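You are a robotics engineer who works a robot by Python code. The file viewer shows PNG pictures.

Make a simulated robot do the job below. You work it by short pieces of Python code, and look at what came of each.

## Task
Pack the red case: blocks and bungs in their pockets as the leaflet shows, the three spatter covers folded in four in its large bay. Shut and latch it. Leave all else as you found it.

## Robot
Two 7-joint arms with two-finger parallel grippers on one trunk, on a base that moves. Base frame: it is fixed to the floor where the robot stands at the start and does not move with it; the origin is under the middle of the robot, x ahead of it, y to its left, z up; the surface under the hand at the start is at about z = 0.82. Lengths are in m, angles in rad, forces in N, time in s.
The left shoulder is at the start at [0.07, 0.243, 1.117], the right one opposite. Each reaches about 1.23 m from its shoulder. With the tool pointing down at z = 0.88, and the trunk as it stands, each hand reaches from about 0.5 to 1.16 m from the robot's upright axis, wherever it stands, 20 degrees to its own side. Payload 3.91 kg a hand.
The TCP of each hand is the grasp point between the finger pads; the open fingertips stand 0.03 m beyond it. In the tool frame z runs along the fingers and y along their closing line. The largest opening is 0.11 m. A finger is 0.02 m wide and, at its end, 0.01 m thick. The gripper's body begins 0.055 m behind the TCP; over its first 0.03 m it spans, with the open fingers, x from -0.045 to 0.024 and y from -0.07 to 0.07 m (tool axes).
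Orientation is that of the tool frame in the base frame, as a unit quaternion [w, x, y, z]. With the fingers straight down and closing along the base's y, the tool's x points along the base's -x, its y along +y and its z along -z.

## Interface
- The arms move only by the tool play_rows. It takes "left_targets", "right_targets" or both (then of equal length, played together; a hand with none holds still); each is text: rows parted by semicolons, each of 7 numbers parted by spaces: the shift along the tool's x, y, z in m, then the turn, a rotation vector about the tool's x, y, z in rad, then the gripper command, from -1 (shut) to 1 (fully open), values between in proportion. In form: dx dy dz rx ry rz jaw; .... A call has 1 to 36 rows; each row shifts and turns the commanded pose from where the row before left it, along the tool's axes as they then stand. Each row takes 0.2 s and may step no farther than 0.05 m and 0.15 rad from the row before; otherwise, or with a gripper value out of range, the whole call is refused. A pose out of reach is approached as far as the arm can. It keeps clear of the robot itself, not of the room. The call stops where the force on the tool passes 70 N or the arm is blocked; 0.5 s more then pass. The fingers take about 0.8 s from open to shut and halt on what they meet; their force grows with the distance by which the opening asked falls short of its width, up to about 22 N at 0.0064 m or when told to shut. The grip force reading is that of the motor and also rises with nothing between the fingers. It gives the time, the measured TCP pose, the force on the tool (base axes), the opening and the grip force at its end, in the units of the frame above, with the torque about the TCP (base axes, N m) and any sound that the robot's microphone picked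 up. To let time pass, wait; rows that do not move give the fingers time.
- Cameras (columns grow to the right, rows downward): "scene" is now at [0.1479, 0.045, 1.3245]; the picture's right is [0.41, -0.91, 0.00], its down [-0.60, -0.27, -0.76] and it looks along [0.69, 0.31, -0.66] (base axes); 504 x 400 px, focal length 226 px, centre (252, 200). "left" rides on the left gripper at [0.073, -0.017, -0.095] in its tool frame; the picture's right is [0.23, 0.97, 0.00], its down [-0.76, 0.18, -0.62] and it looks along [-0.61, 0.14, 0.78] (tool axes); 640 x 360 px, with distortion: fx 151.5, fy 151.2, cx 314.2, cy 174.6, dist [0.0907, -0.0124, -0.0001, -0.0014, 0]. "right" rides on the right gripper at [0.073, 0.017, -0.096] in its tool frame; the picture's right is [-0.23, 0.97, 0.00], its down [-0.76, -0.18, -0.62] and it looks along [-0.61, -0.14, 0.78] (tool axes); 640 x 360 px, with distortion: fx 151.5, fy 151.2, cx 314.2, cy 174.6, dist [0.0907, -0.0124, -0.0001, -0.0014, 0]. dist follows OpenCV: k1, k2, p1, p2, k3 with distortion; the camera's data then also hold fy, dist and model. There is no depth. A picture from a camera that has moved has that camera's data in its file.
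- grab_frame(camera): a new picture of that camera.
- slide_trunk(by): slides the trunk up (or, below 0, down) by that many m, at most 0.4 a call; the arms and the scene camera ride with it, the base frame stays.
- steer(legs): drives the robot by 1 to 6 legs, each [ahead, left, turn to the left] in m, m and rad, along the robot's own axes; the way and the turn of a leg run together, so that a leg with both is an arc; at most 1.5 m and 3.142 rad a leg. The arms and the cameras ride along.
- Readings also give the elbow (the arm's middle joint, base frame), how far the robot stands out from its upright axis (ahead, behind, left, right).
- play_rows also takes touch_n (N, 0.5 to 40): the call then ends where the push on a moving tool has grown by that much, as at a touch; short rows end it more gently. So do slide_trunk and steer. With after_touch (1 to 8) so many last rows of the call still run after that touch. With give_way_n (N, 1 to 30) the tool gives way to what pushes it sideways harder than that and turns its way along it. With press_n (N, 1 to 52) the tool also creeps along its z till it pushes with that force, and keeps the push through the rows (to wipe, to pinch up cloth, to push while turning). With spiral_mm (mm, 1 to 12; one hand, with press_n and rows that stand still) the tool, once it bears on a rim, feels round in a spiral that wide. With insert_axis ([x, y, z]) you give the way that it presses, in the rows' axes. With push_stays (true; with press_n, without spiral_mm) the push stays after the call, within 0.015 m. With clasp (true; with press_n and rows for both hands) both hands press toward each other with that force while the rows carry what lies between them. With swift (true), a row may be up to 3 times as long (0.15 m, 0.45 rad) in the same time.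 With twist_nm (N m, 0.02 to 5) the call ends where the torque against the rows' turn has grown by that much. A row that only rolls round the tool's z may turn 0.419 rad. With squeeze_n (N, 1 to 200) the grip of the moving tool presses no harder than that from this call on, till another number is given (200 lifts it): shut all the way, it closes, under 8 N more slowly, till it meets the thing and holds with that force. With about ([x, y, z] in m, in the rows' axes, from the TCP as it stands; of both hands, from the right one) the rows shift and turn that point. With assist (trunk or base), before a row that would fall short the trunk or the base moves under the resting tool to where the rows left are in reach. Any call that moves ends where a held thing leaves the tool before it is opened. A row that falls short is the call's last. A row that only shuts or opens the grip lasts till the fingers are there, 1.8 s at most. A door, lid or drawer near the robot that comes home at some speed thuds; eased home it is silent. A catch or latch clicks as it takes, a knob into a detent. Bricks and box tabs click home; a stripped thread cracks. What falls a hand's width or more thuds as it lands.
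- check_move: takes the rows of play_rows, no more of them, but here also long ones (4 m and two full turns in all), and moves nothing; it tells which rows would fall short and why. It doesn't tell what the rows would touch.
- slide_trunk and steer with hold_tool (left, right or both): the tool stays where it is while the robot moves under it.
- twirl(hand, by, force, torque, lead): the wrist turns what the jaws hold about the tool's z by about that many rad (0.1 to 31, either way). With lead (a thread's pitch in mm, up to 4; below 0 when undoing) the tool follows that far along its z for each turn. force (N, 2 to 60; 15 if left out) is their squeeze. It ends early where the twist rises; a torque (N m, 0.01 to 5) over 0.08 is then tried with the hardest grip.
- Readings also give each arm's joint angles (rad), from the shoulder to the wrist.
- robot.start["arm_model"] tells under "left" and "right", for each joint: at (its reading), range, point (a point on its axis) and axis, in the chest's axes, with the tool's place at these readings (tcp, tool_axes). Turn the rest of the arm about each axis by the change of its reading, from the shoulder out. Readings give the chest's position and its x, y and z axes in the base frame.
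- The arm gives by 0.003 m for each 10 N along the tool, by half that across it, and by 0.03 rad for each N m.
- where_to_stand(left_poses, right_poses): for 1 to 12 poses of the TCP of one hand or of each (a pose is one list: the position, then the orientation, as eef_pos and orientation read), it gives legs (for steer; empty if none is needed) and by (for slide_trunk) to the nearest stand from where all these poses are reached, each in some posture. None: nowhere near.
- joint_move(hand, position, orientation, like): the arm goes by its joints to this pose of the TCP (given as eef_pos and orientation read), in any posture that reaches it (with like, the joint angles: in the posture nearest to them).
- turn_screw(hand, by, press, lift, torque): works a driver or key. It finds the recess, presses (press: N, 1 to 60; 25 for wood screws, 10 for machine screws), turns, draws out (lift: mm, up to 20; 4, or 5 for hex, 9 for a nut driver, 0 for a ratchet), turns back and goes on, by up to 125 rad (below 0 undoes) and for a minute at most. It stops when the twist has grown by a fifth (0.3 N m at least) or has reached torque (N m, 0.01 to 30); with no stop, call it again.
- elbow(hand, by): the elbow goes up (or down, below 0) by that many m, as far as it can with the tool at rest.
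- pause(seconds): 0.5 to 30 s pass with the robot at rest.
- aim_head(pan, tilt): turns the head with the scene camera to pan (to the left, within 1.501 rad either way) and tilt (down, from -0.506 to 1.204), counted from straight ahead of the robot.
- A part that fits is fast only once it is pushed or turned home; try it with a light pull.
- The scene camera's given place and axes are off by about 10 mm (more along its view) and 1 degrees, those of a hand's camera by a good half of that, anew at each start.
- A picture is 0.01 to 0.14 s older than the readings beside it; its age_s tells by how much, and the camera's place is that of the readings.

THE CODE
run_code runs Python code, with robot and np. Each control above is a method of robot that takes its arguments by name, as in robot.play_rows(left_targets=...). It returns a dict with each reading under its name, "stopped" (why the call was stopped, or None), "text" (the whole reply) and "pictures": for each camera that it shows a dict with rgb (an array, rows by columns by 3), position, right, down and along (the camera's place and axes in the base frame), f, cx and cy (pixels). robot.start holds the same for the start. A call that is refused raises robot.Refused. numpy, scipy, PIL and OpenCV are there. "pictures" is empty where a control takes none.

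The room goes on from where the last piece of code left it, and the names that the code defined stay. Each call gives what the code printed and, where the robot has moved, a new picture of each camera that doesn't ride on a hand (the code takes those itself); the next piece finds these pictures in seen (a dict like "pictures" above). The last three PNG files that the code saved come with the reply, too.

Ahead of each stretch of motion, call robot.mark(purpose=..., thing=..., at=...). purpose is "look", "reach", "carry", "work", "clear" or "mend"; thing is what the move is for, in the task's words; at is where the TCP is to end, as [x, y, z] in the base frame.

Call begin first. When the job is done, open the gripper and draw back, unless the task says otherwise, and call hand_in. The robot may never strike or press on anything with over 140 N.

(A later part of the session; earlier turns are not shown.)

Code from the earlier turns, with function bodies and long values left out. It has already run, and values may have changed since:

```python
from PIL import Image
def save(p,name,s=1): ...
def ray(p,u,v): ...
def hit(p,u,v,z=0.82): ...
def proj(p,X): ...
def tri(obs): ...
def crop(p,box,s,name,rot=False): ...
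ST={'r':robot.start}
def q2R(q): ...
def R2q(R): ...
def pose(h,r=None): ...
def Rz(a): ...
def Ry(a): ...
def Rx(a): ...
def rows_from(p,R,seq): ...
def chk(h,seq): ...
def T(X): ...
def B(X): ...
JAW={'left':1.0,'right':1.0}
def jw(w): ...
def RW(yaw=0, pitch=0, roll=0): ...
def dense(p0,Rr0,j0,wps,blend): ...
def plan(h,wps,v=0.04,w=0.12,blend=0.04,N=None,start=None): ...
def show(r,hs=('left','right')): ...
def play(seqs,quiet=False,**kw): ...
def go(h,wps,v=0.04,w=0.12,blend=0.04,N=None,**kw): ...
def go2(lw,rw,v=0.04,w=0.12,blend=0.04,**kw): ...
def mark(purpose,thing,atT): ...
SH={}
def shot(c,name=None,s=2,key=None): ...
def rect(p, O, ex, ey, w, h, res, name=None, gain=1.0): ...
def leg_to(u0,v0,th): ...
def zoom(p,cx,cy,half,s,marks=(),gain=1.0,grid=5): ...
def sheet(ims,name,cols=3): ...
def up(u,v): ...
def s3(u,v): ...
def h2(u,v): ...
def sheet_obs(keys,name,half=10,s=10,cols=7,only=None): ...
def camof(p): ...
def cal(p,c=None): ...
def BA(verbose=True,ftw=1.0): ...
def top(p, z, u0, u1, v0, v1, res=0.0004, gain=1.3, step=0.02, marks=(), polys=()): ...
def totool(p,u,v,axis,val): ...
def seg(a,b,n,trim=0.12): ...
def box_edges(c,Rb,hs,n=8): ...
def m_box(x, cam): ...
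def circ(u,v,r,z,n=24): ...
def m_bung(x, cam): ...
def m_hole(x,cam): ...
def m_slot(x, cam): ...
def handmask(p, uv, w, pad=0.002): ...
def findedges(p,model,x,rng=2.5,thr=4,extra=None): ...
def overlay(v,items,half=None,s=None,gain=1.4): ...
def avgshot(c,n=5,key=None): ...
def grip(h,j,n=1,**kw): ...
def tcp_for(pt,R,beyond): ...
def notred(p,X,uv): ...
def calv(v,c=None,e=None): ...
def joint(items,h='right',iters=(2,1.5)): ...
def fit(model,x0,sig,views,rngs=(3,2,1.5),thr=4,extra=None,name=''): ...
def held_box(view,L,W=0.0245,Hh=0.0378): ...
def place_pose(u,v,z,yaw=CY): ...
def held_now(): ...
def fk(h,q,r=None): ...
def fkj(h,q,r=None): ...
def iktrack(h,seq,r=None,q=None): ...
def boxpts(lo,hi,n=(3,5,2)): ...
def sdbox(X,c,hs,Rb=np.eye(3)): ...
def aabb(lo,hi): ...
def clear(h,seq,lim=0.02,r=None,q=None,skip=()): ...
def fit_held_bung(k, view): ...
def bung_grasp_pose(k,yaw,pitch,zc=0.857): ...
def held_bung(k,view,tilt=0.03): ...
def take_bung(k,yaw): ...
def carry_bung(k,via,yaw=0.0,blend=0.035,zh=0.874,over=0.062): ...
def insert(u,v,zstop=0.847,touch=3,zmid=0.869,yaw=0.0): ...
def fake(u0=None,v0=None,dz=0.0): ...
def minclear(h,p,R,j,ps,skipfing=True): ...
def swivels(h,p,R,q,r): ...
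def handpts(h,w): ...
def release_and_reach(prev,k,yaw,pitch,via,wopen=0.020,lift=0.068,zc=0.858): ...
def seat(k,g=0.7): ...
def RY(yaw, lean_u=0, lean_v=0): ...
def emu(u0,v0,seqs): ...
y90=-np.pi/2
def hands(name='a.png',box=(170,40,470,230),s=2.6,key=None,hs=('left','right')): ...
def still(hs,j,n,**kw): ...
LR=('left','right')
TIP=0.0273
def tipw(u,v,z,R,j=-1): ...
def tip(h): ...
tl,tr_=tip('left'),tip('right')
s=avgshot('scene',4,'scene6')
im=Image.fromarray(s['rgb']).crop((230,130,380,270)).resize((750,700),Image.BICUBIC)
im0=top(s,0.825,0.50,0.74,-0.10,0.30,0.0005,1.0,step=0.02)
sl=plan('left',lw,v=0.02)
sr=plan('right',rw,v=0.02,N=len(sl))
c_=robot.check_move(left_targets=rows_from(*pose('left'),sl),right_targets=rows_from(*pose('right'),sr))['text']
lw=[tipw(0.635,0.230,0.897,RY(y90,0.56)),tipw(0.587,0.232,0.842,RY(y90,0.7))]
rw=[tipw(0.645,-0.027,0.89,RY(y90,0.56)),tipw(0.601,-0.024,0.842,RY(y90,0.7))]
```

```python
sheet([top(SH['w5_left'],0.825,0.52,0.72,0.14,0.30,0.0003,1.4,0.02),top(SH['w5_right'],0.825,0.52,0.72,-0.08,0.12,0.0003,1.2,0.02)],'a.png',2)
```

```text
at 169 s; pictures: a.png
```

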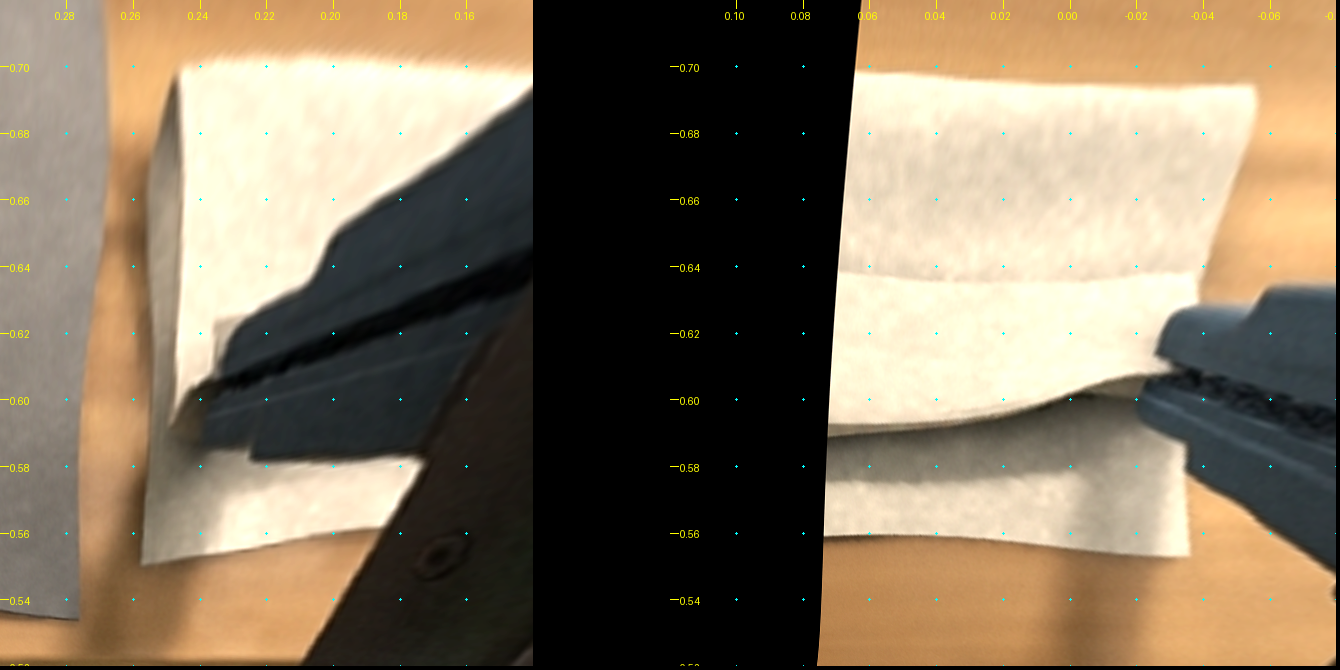

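```python
def release_rows(h,wo=0.022):
    tp,tR=pose(h);z=tR[:,2]
    return [(tp+[0,0,0.002],tR,jw(wo)),(tp+[0,0,0.004],tR,jw(wo)),(tp+[0,0,0.005]-0.004*z,tR,jw(wo))]
sl=release_rows('left');sr=release_rows('right')
JAW['left']=JAW['right']=jw(0.022)
sl+=plan('left',[tipw(0.555,0.235,0.875,RY(y90,0.6),jw(0.03)),tipw(0.56,0.27,0.93,RY(y90,0.35),jw(0.04))],v=0.025,w=0.1,blend=0.02,start=sl[-1][:2])
sr+=plan('right',[tipw(0.568,-0.03,0.878,RY(y90,0.55),jw(0.03)),tipw(0.58,-0.03,0.93,RY(y90+0.2,0.25),jw(0.04))],v=0.025,w=0.1,blend=0.02,start=sr[-1][:2],N=len(sl)-3)
sl+=[sl[-1]]*(len(sr)-len(sl))
c_=robot.check_move(left_targets=rows_from(*pose('left'),sl),right_targets=rows_from(*pose('right'),sr))['text'];print(c_)
assert c_.startswith('every')
mark('clear','white spatter cover',T(sr[-1][0]))
r=play({'left':sl,'right':sr})
hands(key='w6',box=(120,0,520,260),s=1.95)
s=avgshot('scene',4,'scene7');sheet([top(s,0.825,0.50,0.74,-0.10,0.30,0.0005,1.0,step=0.02)],'b.png',1)
```

```text
every row is in reach
left T [0.5505 0.2698 0.9559] z-axis [ 0.345   0.002  -0.9386] y [0.9386 0.0032 0.345 ] F [0.3067 0.3255 0.6   ] w 0.0385 gf 0.0 q [1.384, 0.398, -1.698, 2.276, 0.969, -1.649, 0.33]
right T [ 0.5725 -0.0306  0.957 ] z-axis [ 0.2529  0.0019 -0.9675] y [0.9489 0.1947 0.2484] F [ 0.077   0.6034 -0.3   ] w 0.0399 gf 0.0 q [1.319, 1.382, -1.6, 2.384, -2.039, 1.283, -0.705]
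stopped: None | clock: 171.2 / left joints allow a turn about the tool's z of: [4.014, -2.967] / right joints allow a turn about the tool's z of: [3.665, -2.269]
at 171 s; pictures: scene, a.png, b.png
```

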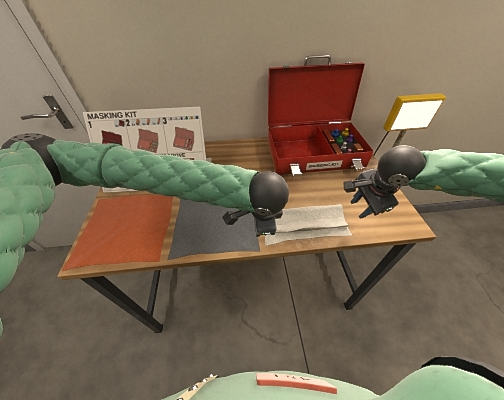

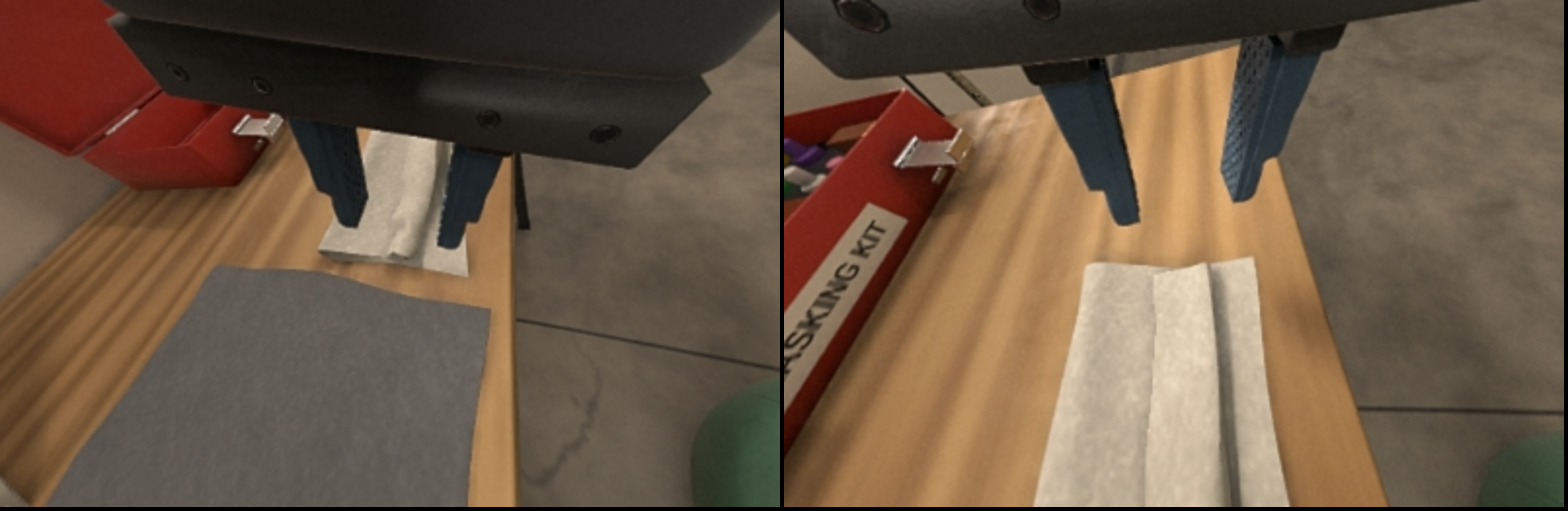

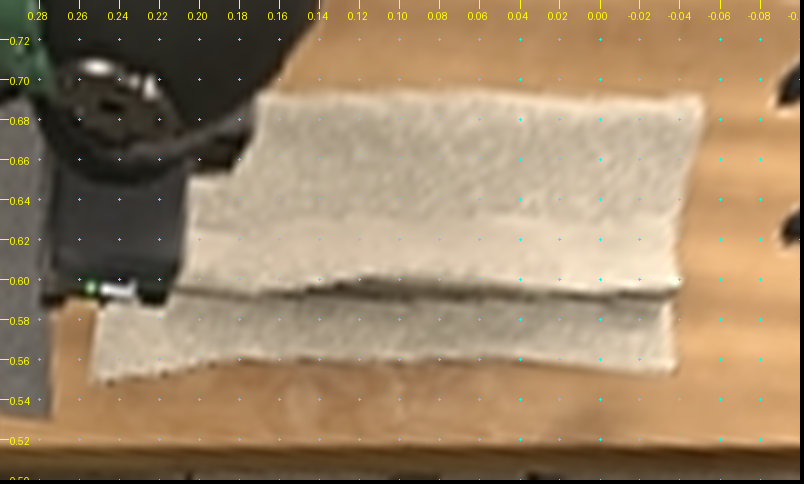

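```python
pL=avgshot('left',8,'w6_left');pR=avgshot('right',8,'w6_right')
ims=[]
for p,box in[(pL,(265,105,365,195)),(pR,(245,50,355,140))]:
    a=np.clip((p['rgb'].astype(float)-40)*1.5,0,255).astype(np.uint8)
    im=Image.fromarray(a).crop(box);ims.append(im.resize((im.width*7,im.height*7),Image.BICUBIC).rotate(180))
sheet(ims,'a.png',2)
sheet([top(pL,0.829,0.53,0.72,0.06,0.28,0.0003,1.2,0.02),top(pR,0.829,0.53,0.72,-0.07,0.12,0.0003,1.1,0.02)],'b.png',2)
```

```text
at 171 s; pictures: a.png, b.png
```

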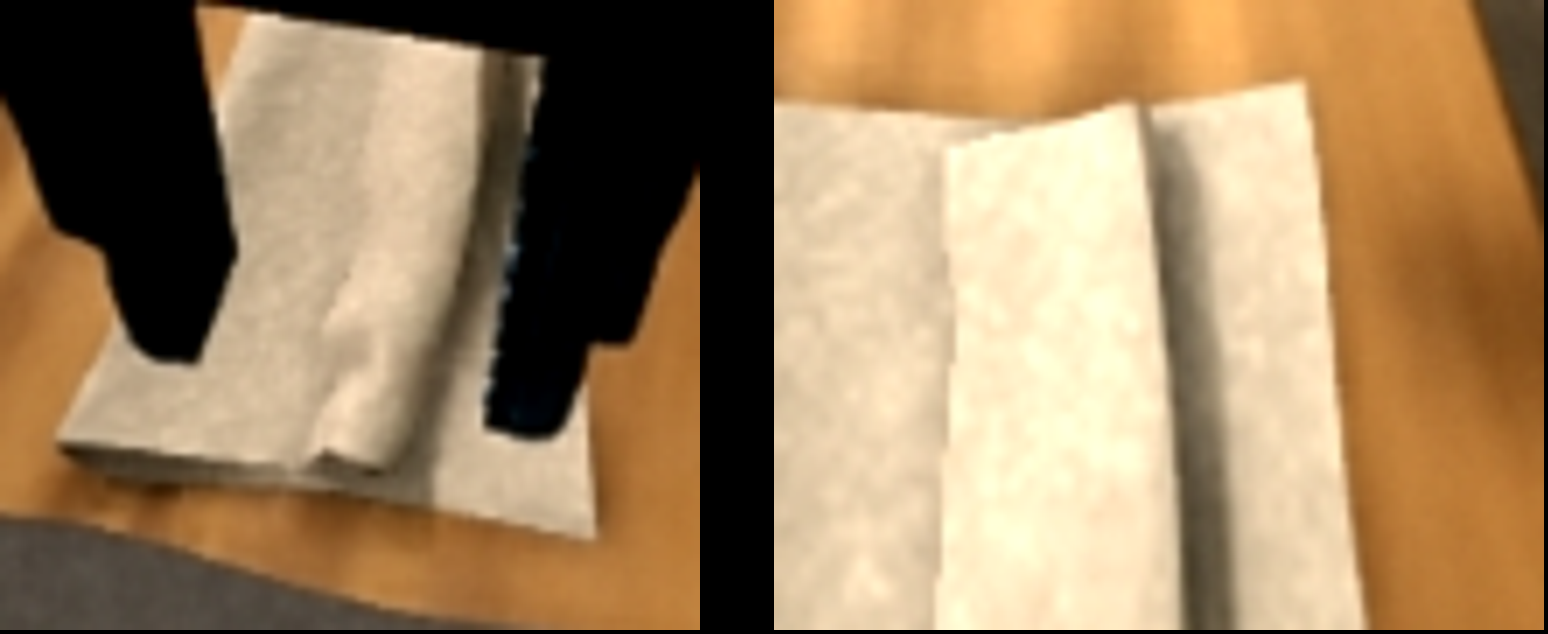

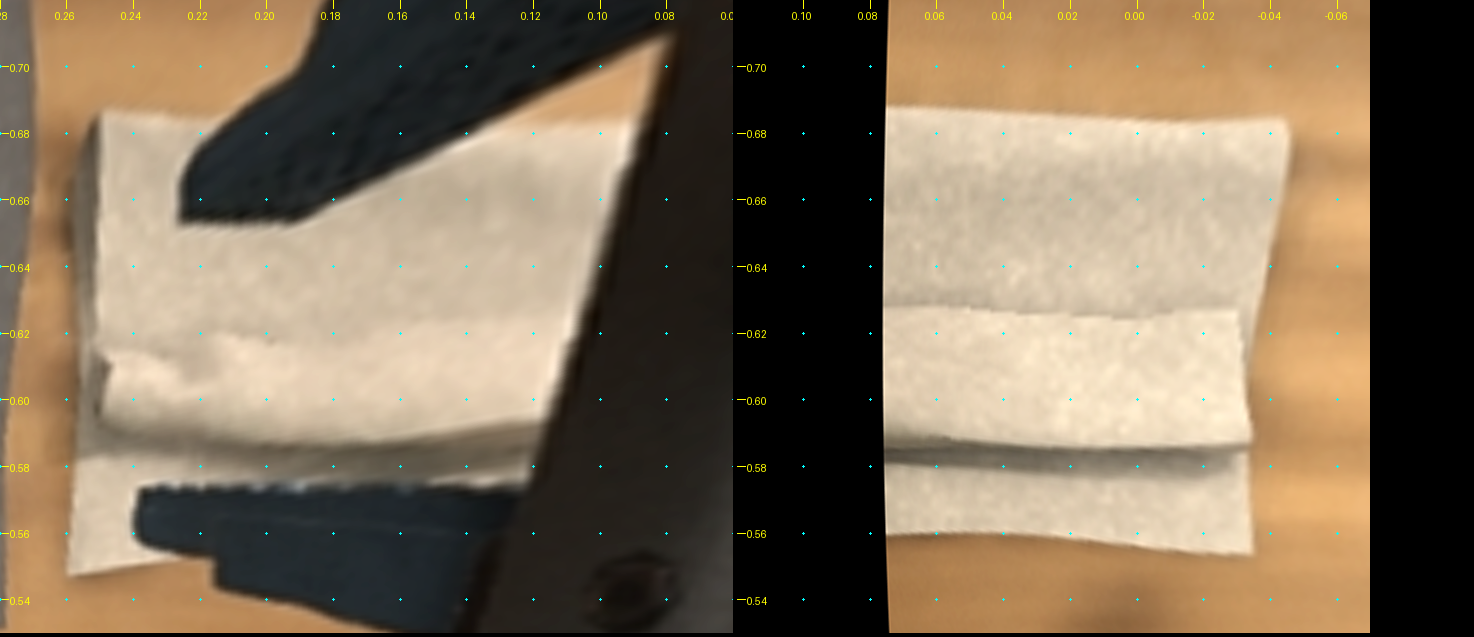

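```python
W2=0.034;al=-0.0021/(W2+0.009)
el,er=0.617,0.625
lw=[tipw(el+W2/2-0.001,0.222,0.87,RY(y90,al),jw(W2)),tipw(el+W2/2-0.001,0.213,0.838,RY(y90,al),jw(W2))]
rw=[tipw(er+W2/2-0.001,-0.008,0.87,RY(y90,al),jw(W2)),tipw(er+W2/2-0.001,-0.005,0.838,RY(y90,al),jw(W2))]
mark('mend','white spatter cover',[0.641,-0.005,0.856])
r=go2(lw,rw,v=0.03,blend=0.02)
tq0={h:T(r[h+'_ft_torque']) for h in LR};f0={h:T(r[h+'_force']) for h in LR};print(tq0)
hands(key='w7',box=(200,50,440,210),s=3.2)
def foot(p):
    tp,tR=p['tcp'];return [[tuple(T(tp+tR@[b,s*(p['w']/2+a),TIP])[:2]) for a,b in[(0,-.01),(0,.01),(.009,.01),(.009,-.01)]] for s in(-1,1)]
sheet([top(SH['w7_left'],0.830,0.54,0.70,0.15,0.28,0.0003,1.3,0.02,polys=foot(SH['w7_left'])),top(SH['w7_right'],0.830,0.54,0.70,-0.06,0.07,0.0003,1.3,0.02,polys=foot(SH['w7_right']))],'b.png',2)
```

```text
left T [0.6345 0.2135 0.8655] z-axis [-0.05    0.0002 -0.9988] y [ 0.9987 -0.001  -0.05  ] F [0.2397 0.45   0.7   ] w 0.0336 gf 0.0 q [1.267, 0.318, -1.637, 1.864, 1.286, -1.499, 0.0]
right T [ 0.642  -0.0046  0.865 ] z-axis [-0.0532 -0.0023 -0.9986] y [ 0.9986  0.0033 -0.0532] F [-0.4882  0.46   -0.6   ] w 0.0339 gf 0.0 q [1.271, 1.141, -1.639, 2.079, -1.819, 1.367, -0.614]
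stopped: None | clock: 173.0 / left joints allow a turn about the tool's z of: [2.967, -3.316] / right joints allow a turn about the tool's z of: [3.665, -2.269]
{'left': array([-0.0517,  0.0364,  0.01  ]), 'right': array([-0.0709, -0.0622,  0.01  ])}
at 173 s; pictures: scene, a.png, b.png
```

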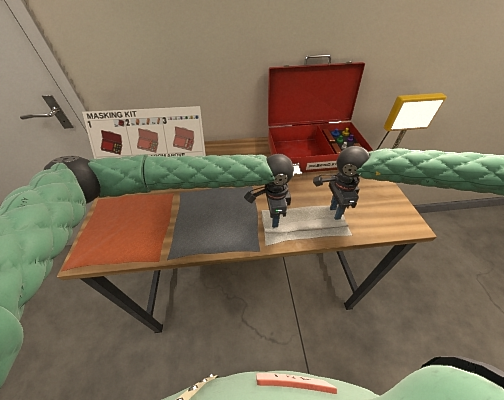

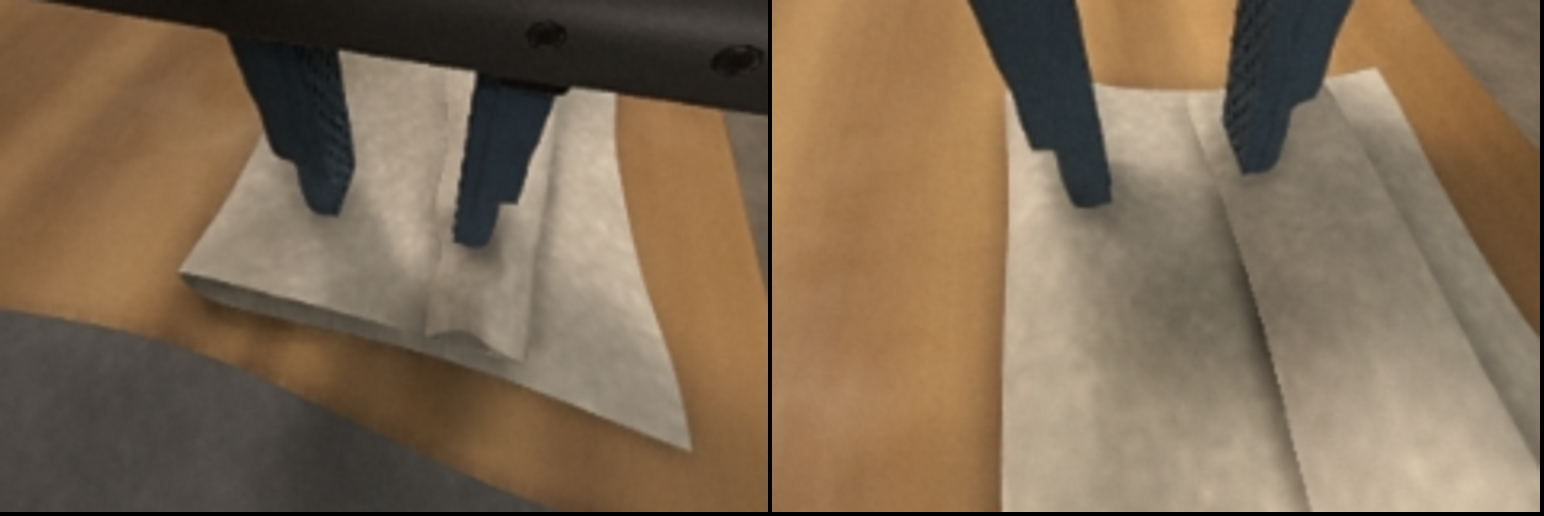

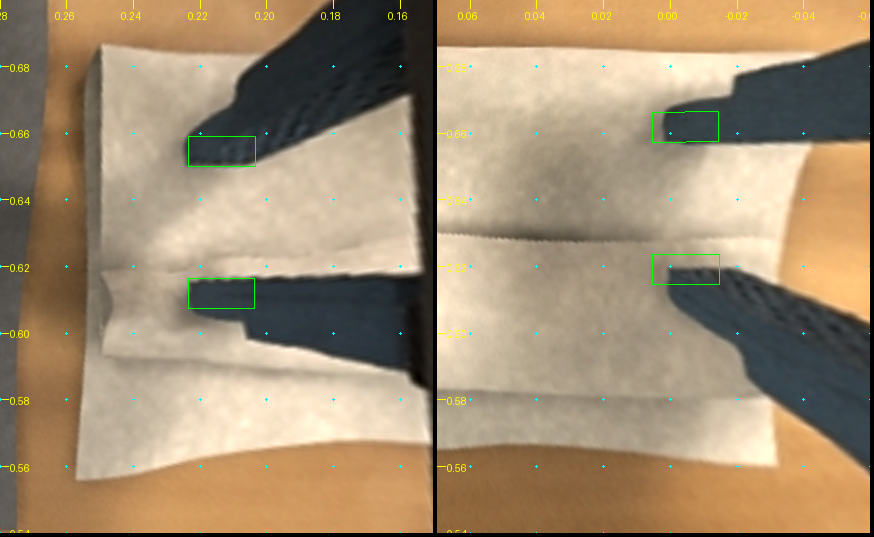

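```python
sq={}
for h in LR:
    tp,tR=pose(h);sq[h]=[(tp+B([0.003,0,-0.002]),tR,JAW[h]),(tp+B([0.004,0,-0.005]),tR,JAW[h])]+[(tp+B([0.004,0,-0.005]),tR,JAW[h])]*5
r=play(sq,press_n=8)
def share(h):
    r=ST['r'];F=T(r[h+'_force'])-f0[h];M=T(r[h+'_ft_torque'])-tq0[h];tp,tR=pose(h)
    Mt=M-np.cross(T(tR[:,2])*TIP,F)
    return 'tip %s F %s centre of load du %.4f dv %.4f'%(tip(h),F.round(1),-Mt[1]/F[2],Mt[0]/F[2])
for h in LR: print(share(h))
hands(key='w8',box=(200,50,440,210),s=3.2)
```

```text
left T [0.6375 0.2131 0.8533] z-axis [-0.0428  0.0007 -0.9991] y [ 0.9991 -0.0038 -0.0428] F [0.0482 0.5076 8.    ] w 0.0336 gf 0.1 q [1.255, 0.314, -1.644, 1.847, 1.269, -1.489, -0.01]
right T [ 0.646  -0.0046  0.8532] z-axis [-0.046  -0.0019 -0.9989] y [ 0.9989  0.0018 -0.046 ] F [-1.2455 -0.6698  9.7   ] w 0.0336 gf 0.1 q [1.255, 1.131, -1.642, 2.059, -1.834, 1.349, -0.618]
stopped: None | clock: 174.5 / left joints allow a turn about the tool's z of: [2.967, -3.316] / right joints allow a turn about the tool's z of: [3.665, -2.269]
tip [0.6364 0.2131 0.826 ] F [-0.2  0.1  7.3] centre of load du 0.0212 dv 0.0068
tip [ 0.6448 -0.0046  0.8259] F [-0.8 -1.1 10.3] centre of load du 0.0194 dv -0.0038
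at 175 s; pictures: scene, a.png
```

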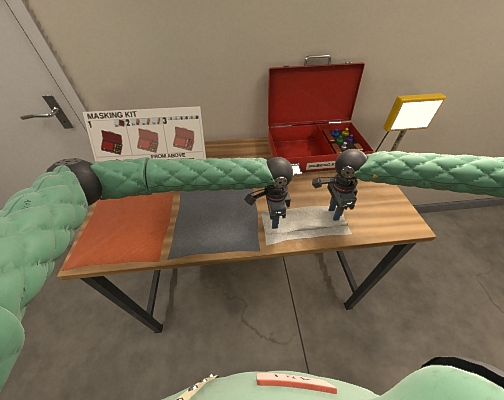

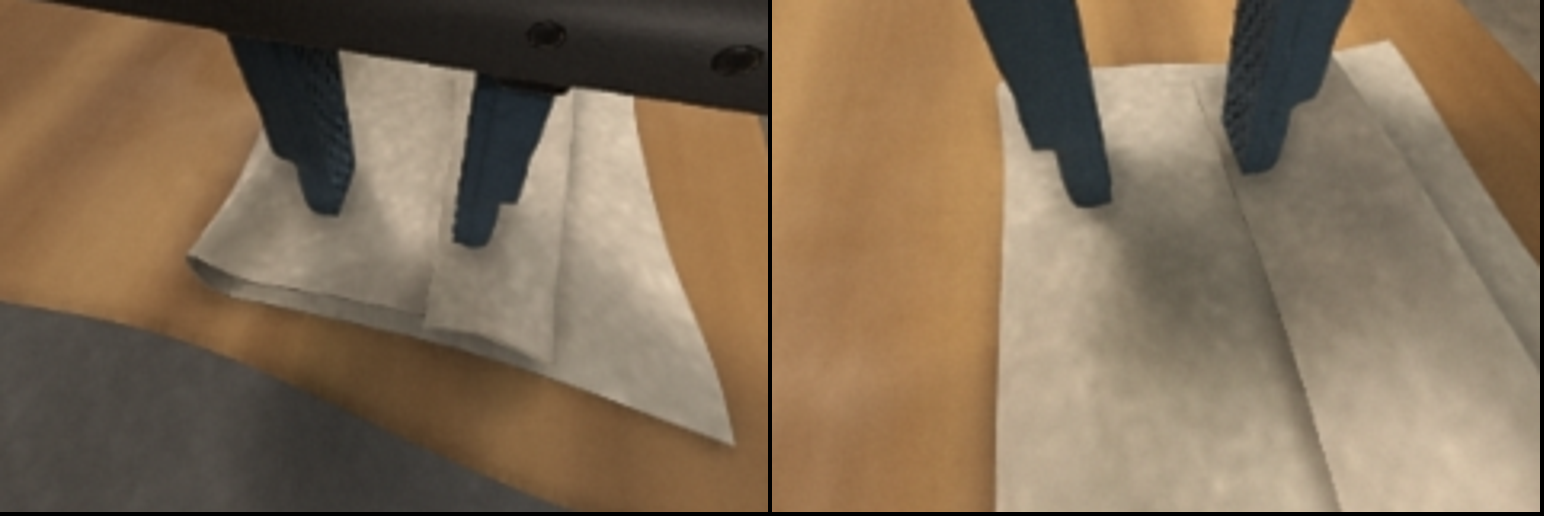

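```python
def spread(ws,als,press=6):
    sq={}
    for h in LR:
        tp,tR=pose(h);sq[h]=[(tp,RY(y90,a),jw(w)) for w,a in zip(ws,als)]
    return play(sq,press_n=press)
r=spread([0.034,0.045,0.056,0.067],[-0.025,-0.02,-0.017,-0.014])
for h in LR: print(share(h))
hands(key='w9',box=(180,40,460,220),s=2.8)
```

```text
left T [0.6377 0.2133 0.8531] z-axis [-0.0172 -0.0004 -0.9999] y [ 0.9998  0.0046 -0.0172] F [-0.8525 -0.057   5.    ] w 0.0661 gf 0.1 q [1.257, 0.314, -1.649, 1.857, 1.243, -1.487, 0.01]
right T [ 0.6454 -0.0045  0.8532] z-axis [-0.0232 -0.0024 -0.9997] y [ 0.9997  0.0046 -0.0232] F [-2.6909  1.1221  7.1   ] w 0.0665 gf 0.0 q [1.251, 1.136, -1.641, 2.07, -1.857, 1.337, -0.613]
stopped: None | clock: 175.7 / left joints allow a turn about the tool's z of: [2.967, -3.316] / right joints allow a turn about the tool's z of: [3.665, -2.443]
tip [0.6372 0.2132 0.8258] F [-1.1 -0.5  4.3] centre of load du 0.0197 dv 0.0117
tip [ 0.6448 -0.0046  0.8259] F [-2.2  0.7  7.7] centre of load du 0.0206 dv 0.0022
at 176 s; pictures: scene, a.png
```

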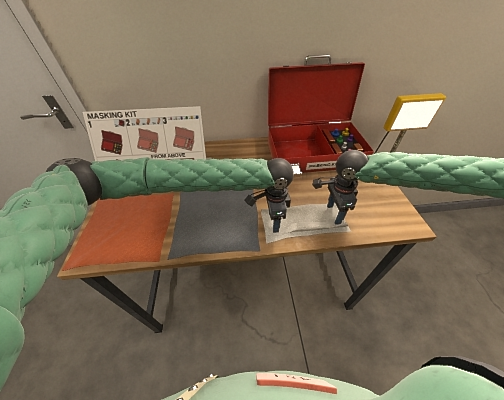

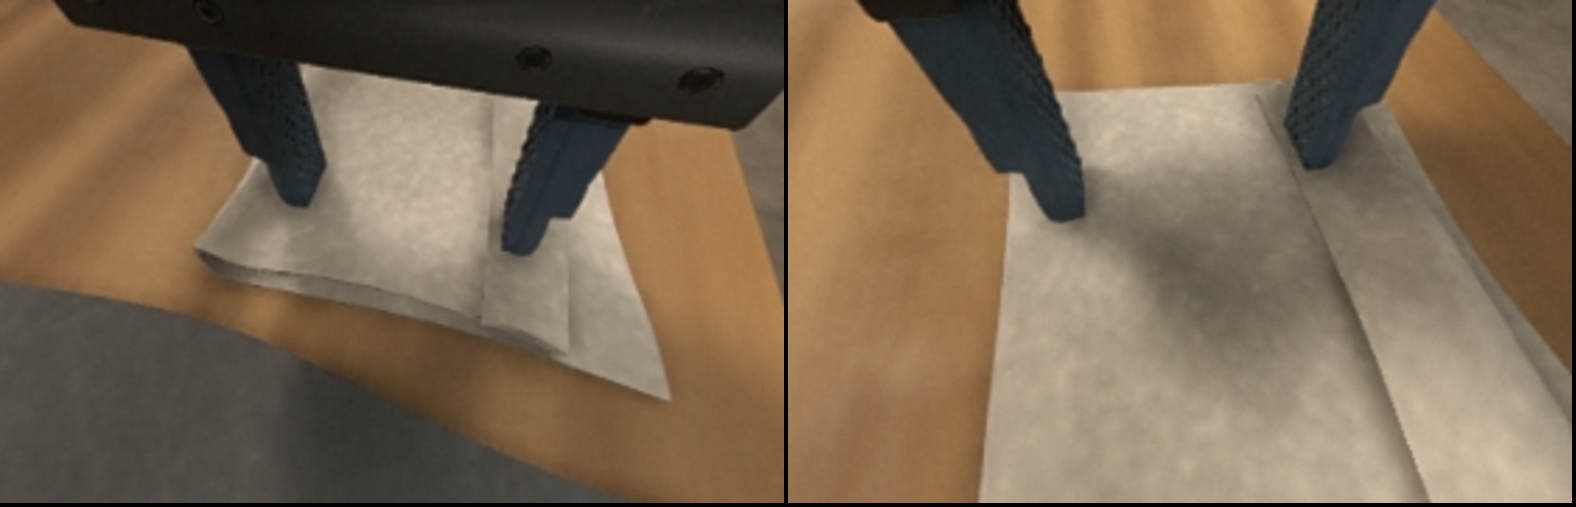

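```python
def tops(key,name='b.png',u0=0.52,u1=0.73,z=0.827):
    sheet([top(SH[key+'_left'],z,u0,u1,0.10,0.28,0.0003,1.4,0.02,polys=foot(SH[key+'_left'])),top(SH[key+'_right'],z,u0,u1,-0.07,0.11,0.0003,1.3,0.02,polys=foot(SH[key+'_right']))],name,2)
tops('w8','a.png');tops('w9')
```

```text
at 176 s; pictures: a.png, b.png
```

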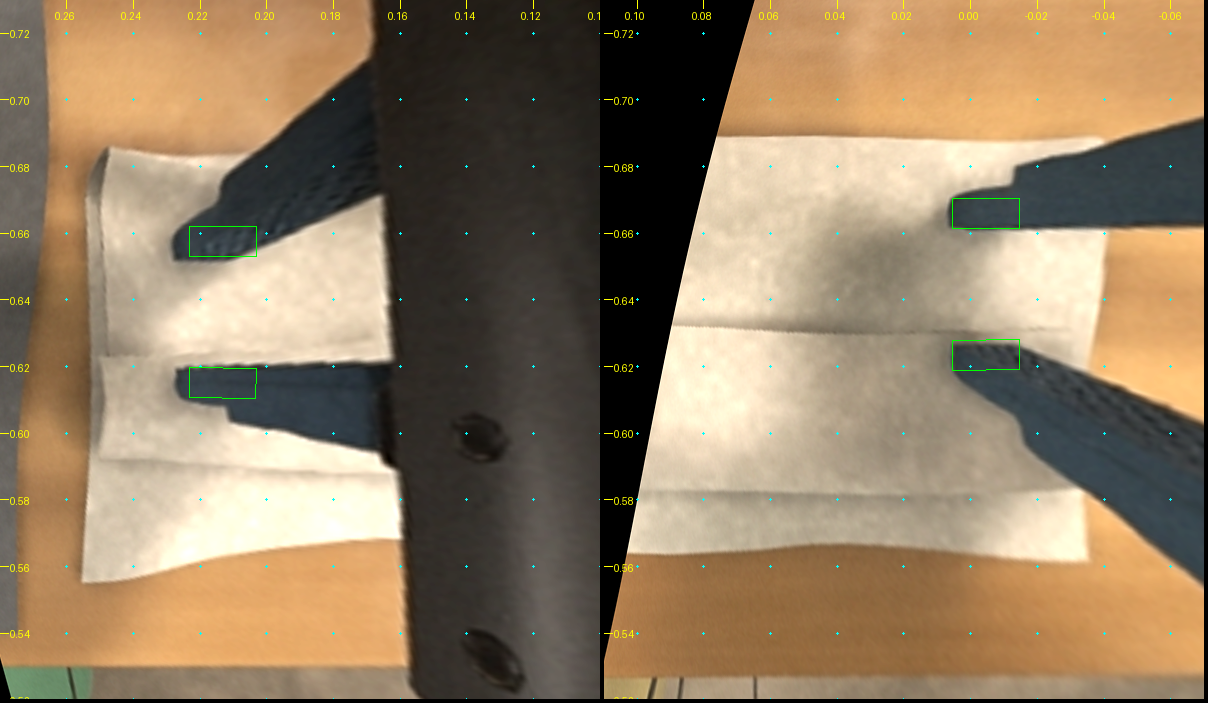

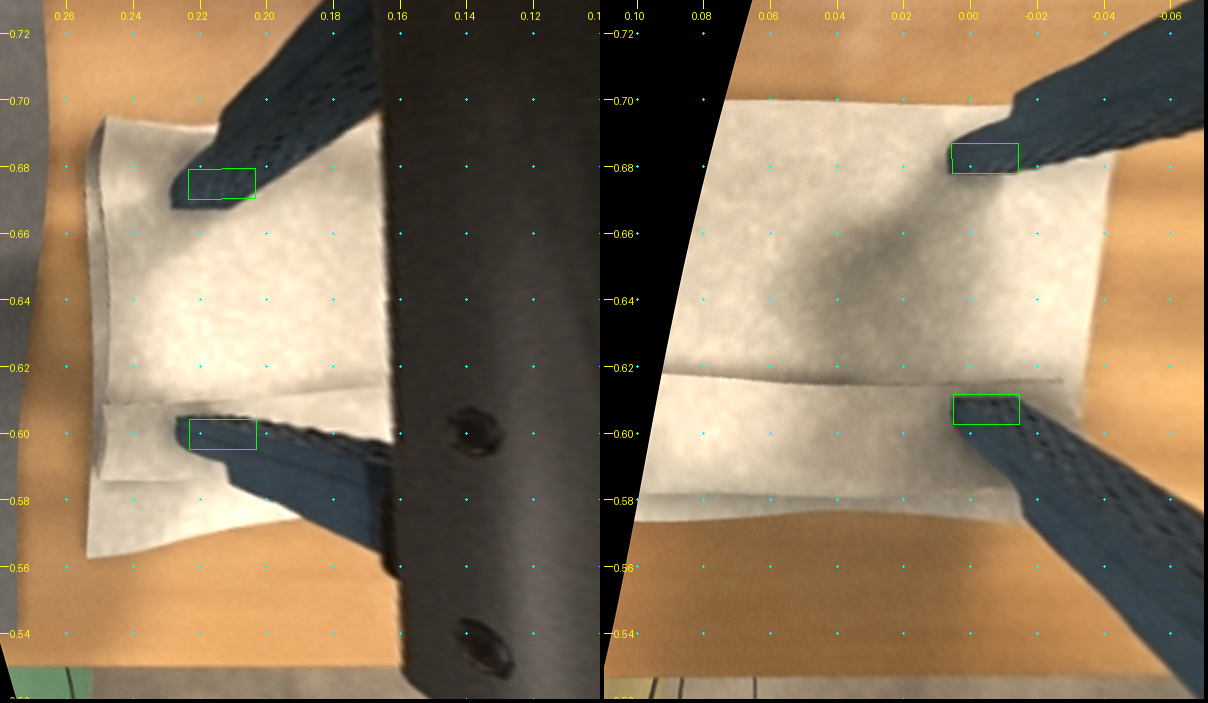

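```python
r=spread([0.078,0.089,0.10,0.11,0.11],[-0.014,-0.013,-0.012,-0.011,-0.011],press=7)
for h in LR: print(share(h))
hands(key='w10',box=(160,30,480,230),s=2.4);tops('w10')
```

```text
left T [0.6377 0.2127 0.8525] z-axis [-0.0056  0.0008 -1.    ] y [ 1.     -0.0038 -0.0056] F [-1.9829 -0.3437  6.8   ] w 0.1095 gf 0.0 q [1.258, 0.314, -1.655, 1.861, 1.23, -1.487, 0.007]
right T [ 0.6468 -0.0045  0.853 ] z-axis [-0.0156  0.0009 -0.9999] y [ 0.9998 -0.0082 -0.0156] F [1.6486 2.0105 6.3   ] w 0.1095 gf 0.0 q [1.25, 1.138, -1.637, 2.07, -1.862, 1.33, -0.599]
stopped: None | clock: 176.8 / left joints allow a turn about the tool's z of: [2.967, -3.316] / right joints allow a turn about the tool's z of: [3.665, -2.443]
tip [0.6376 0.2127 0.8252] F [-2.2 -0.8  6.1] centre of load du 0.0564 dv -0.0018
tip [ 0.6464 -0.0045  0.8257] F [2.1 1.6 6.9] centre of load du -0.0418 dv 0.0025
at 177 s; pictures: scene, a.png, b.png
```

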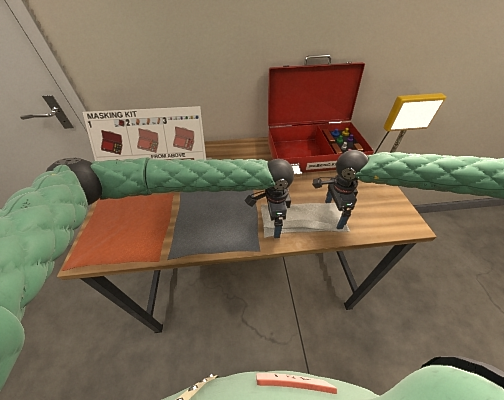

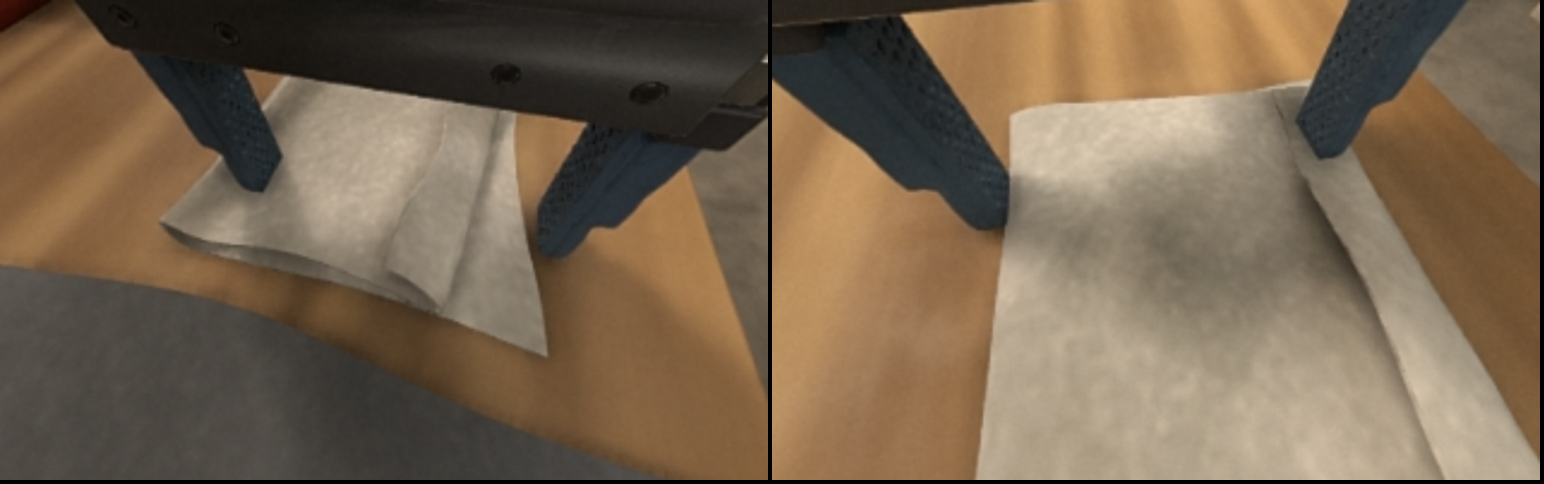

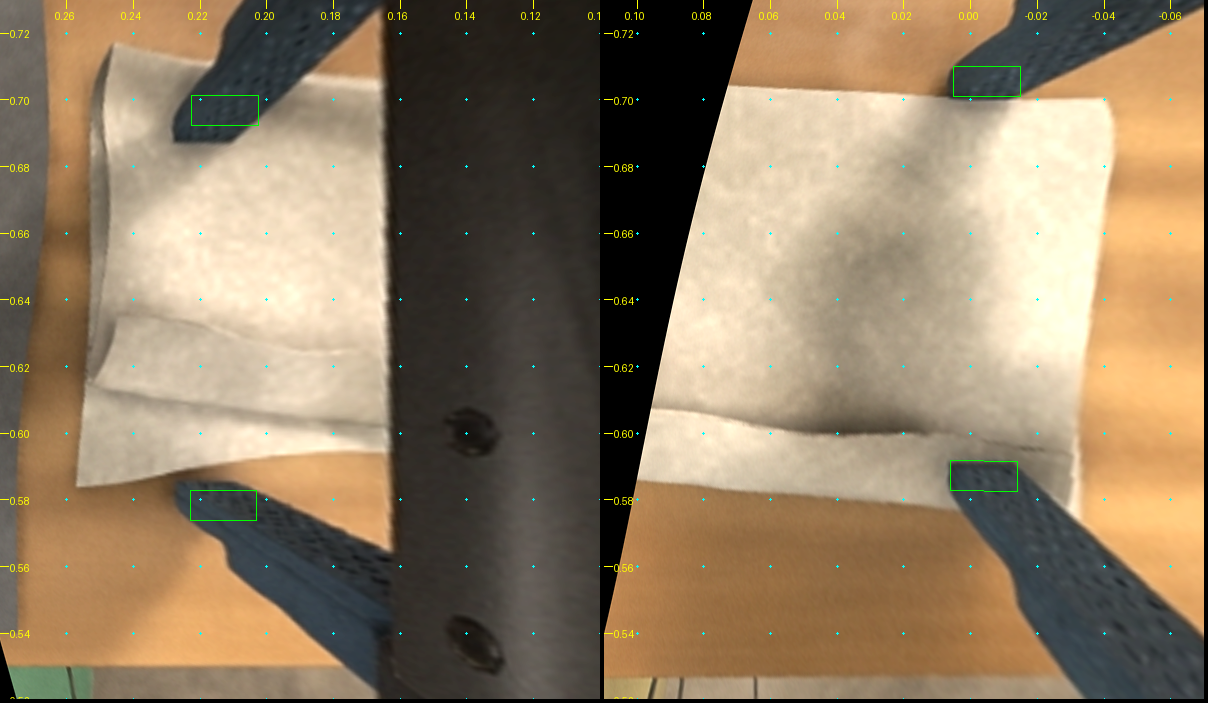

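```python
mark('mend','white spatter cover',[0.537,0.0,0.853])
lw=[tipw(0.6376,0.2127,0.845,RY(y90),1.0),tipw(0.66,0.205,0.848,RY(y90),jw(0.04)),tipw(0.674,0.2,0.84,RY(y90),jw(0.012)),tipw(0.674,0.2,0.830,RY(y90),jw(0.012))]
rw=[tipw(0.6464,-0.0045,0.845,RY(y90),1.0),tipw(0.66,-0.004,0.848,RY(y90),jw(0.04)),tipw(0.666,-0.004,0.84,RY(y90),jw(0.012)),tipw(0.666,-0.004,0.830,RY(y90),jw(0.012))]
r=go2(lw,rw,v=0.011,blend=0.006)
hands(key='w11',box=(160,30,480,230),s=2.4);tops('w11')
```

```text
left T [0.6743 0.2008 0.8555] z-axis [-0.006 -0.002 -1.   ] y [ 1.      0.0018 -0.006 ] F [0.0194 0.4119 0.8   ] w 0.0119 gf 0.0 q [1.264, 0.288, -1.632, 1.777, 1.248, -1.484, -0.049]
right T [ 0.6645 -0.005   0.8545] z-axis [ 0.0032  0.0024 -1.    ] y [ 1.     -0.001   0.0032] F [-0.2773  0.8143 -0.2   ] w 0.0115 gf 0.1 q [1.248, 1.124, -1.621, 2.046, -1.868, 1.326, -0.618]
stopped: None | clock: 179.1 / left joints allow a turn about the tool's z of: [2.967, -3.316] / right joints allow a turn about the tool's z of: [3.665, -2.269]
at 179 s; pictures: scene, a.png, b.png
```

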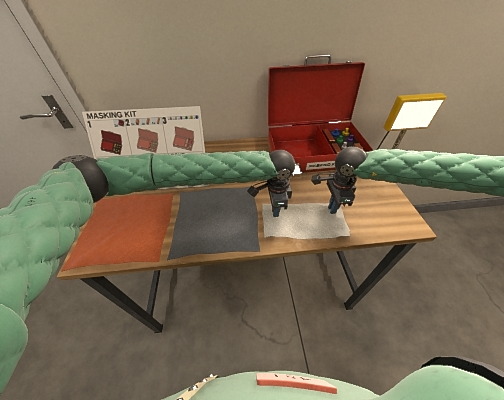

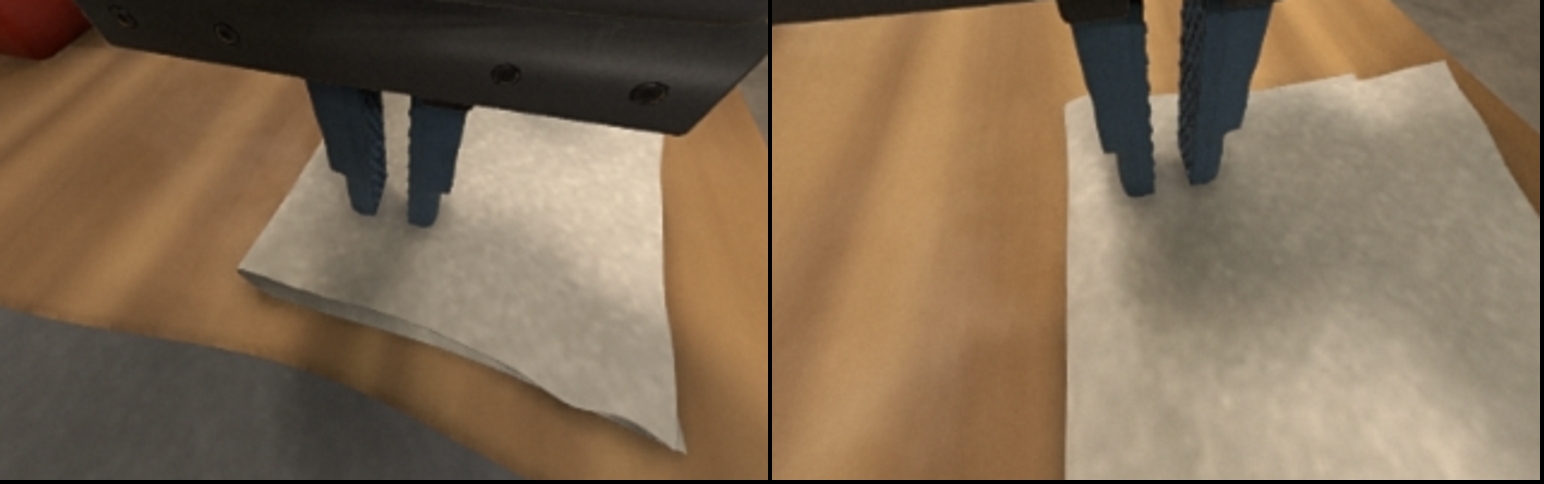

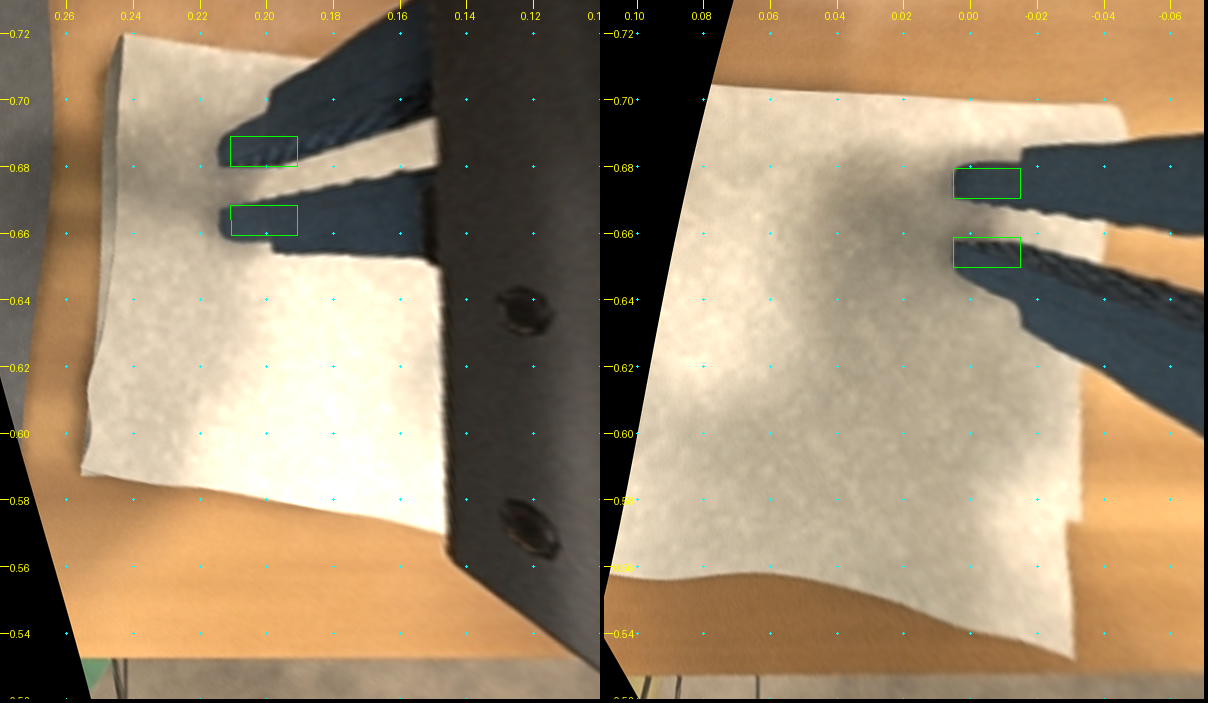

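```python
s=avgshot('scene',8,'scene8');sheet([top(s,0.826,0.50,0.76,-0.10,0.30,0.0004,1.0,step=0.02)],'a.png',1)
```

```text
at 179 s; pictures: a.png
```

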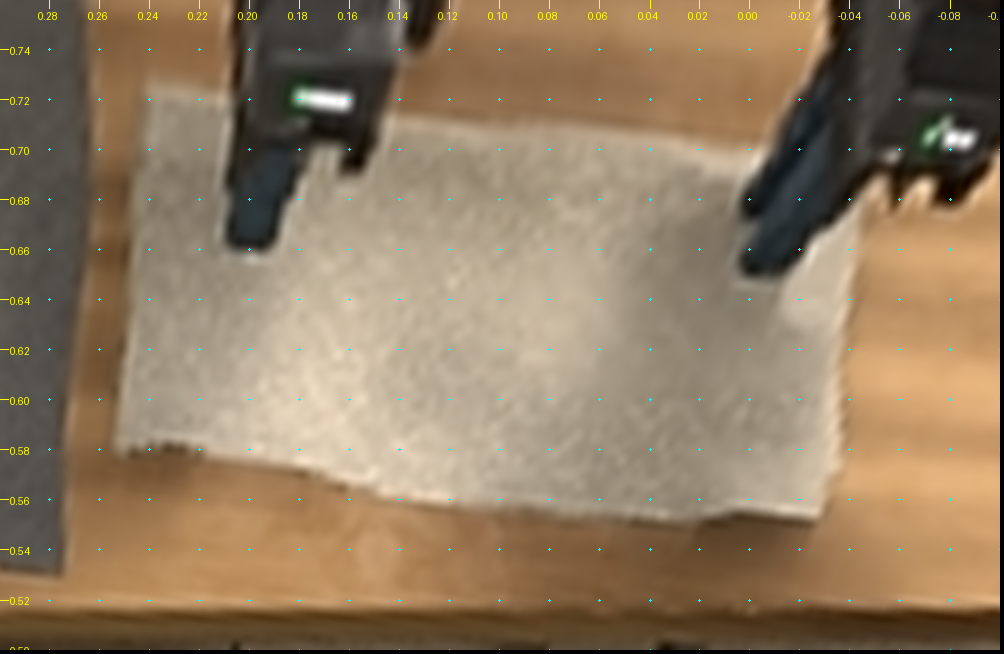

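```python
W3=0.042;ya=-0.077
lw=[tipw(0.674,0.21,0.885,RY(y90),jw(0.02)),tipw(0.679,0.53,0.93,RY(y90),jw(W3))]
rw=[tipw(0.664,0.0,0.875,RY(y90+0.15),jw(0.02)),tipw(0.641,0.10,0.88,RY(ya),jw(W3)),tipw(0.641,0.1055,0.832,RY(ya),jw(W3))]
sr=plan('right',rw,blend=0.02,v=0.03);sl=plan('left',lw,blend=0.03);print(len(sl),len(sr))
sl+=[sl[-1]]*(len(sr)-len(sl))
c_=robot.check_move(left_targets=rows_from(*pose('left'),sl),right_targets=rows_from(*pose('right'),sr))['text'];print(c_)
assert c_.startswith('every')
mark('reach','white spatter cover',[0.641,0.1055,0.853])
r=play({'left':sl,'right':sr})
p=avgshot('right',3,'w12');s=avgshot('scene',4,'scene9')
tq0['right']=T(r['right_ft_torque']);f0['right']=T(r['right_force'])
sheet([top(p,0.827,0.50,0.76,-0.08,0.28,0.0005,1.2,0.02,polys=foot(p)),top(s,0.827,0.50,0.76,-0.08,0.28,0.0005,1.0,0.02,polys=foot(p))],'a.png',2)
```

```text
11 16
every row is in reach
left T [0.6783 0.5304 0.9569] z-axis [ 0.002  0.004 -1.   ] y [1.     0.0018 0.002 ] F [-0.134   0.2491  0.4   ] w 0.0409 gf 0.0 q [1.365, 0.904, -1.559, 2.105, 1.374, -1.504, -0.354]
right T [0.6414 0.1066 0.8589] z-axis [ 0.0016 -0.0023 -1.    ] y [ 0.0695  0.9976 -0.0022] F [-0.3637  0.527  -0.6   ] w 0.0409 gf 0.1 q [1.309, 0.97, -1.707, 2.115, -1.897, 1.351, -1.887]
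stopped: None | clock: 182.7 / left joints allow a turn about the tool's z of: [2.618, -3.316] / right joints allow a turn about the tool's z of: [5.061, -1.047]
at 183 s; pictures: scene, a.png
```

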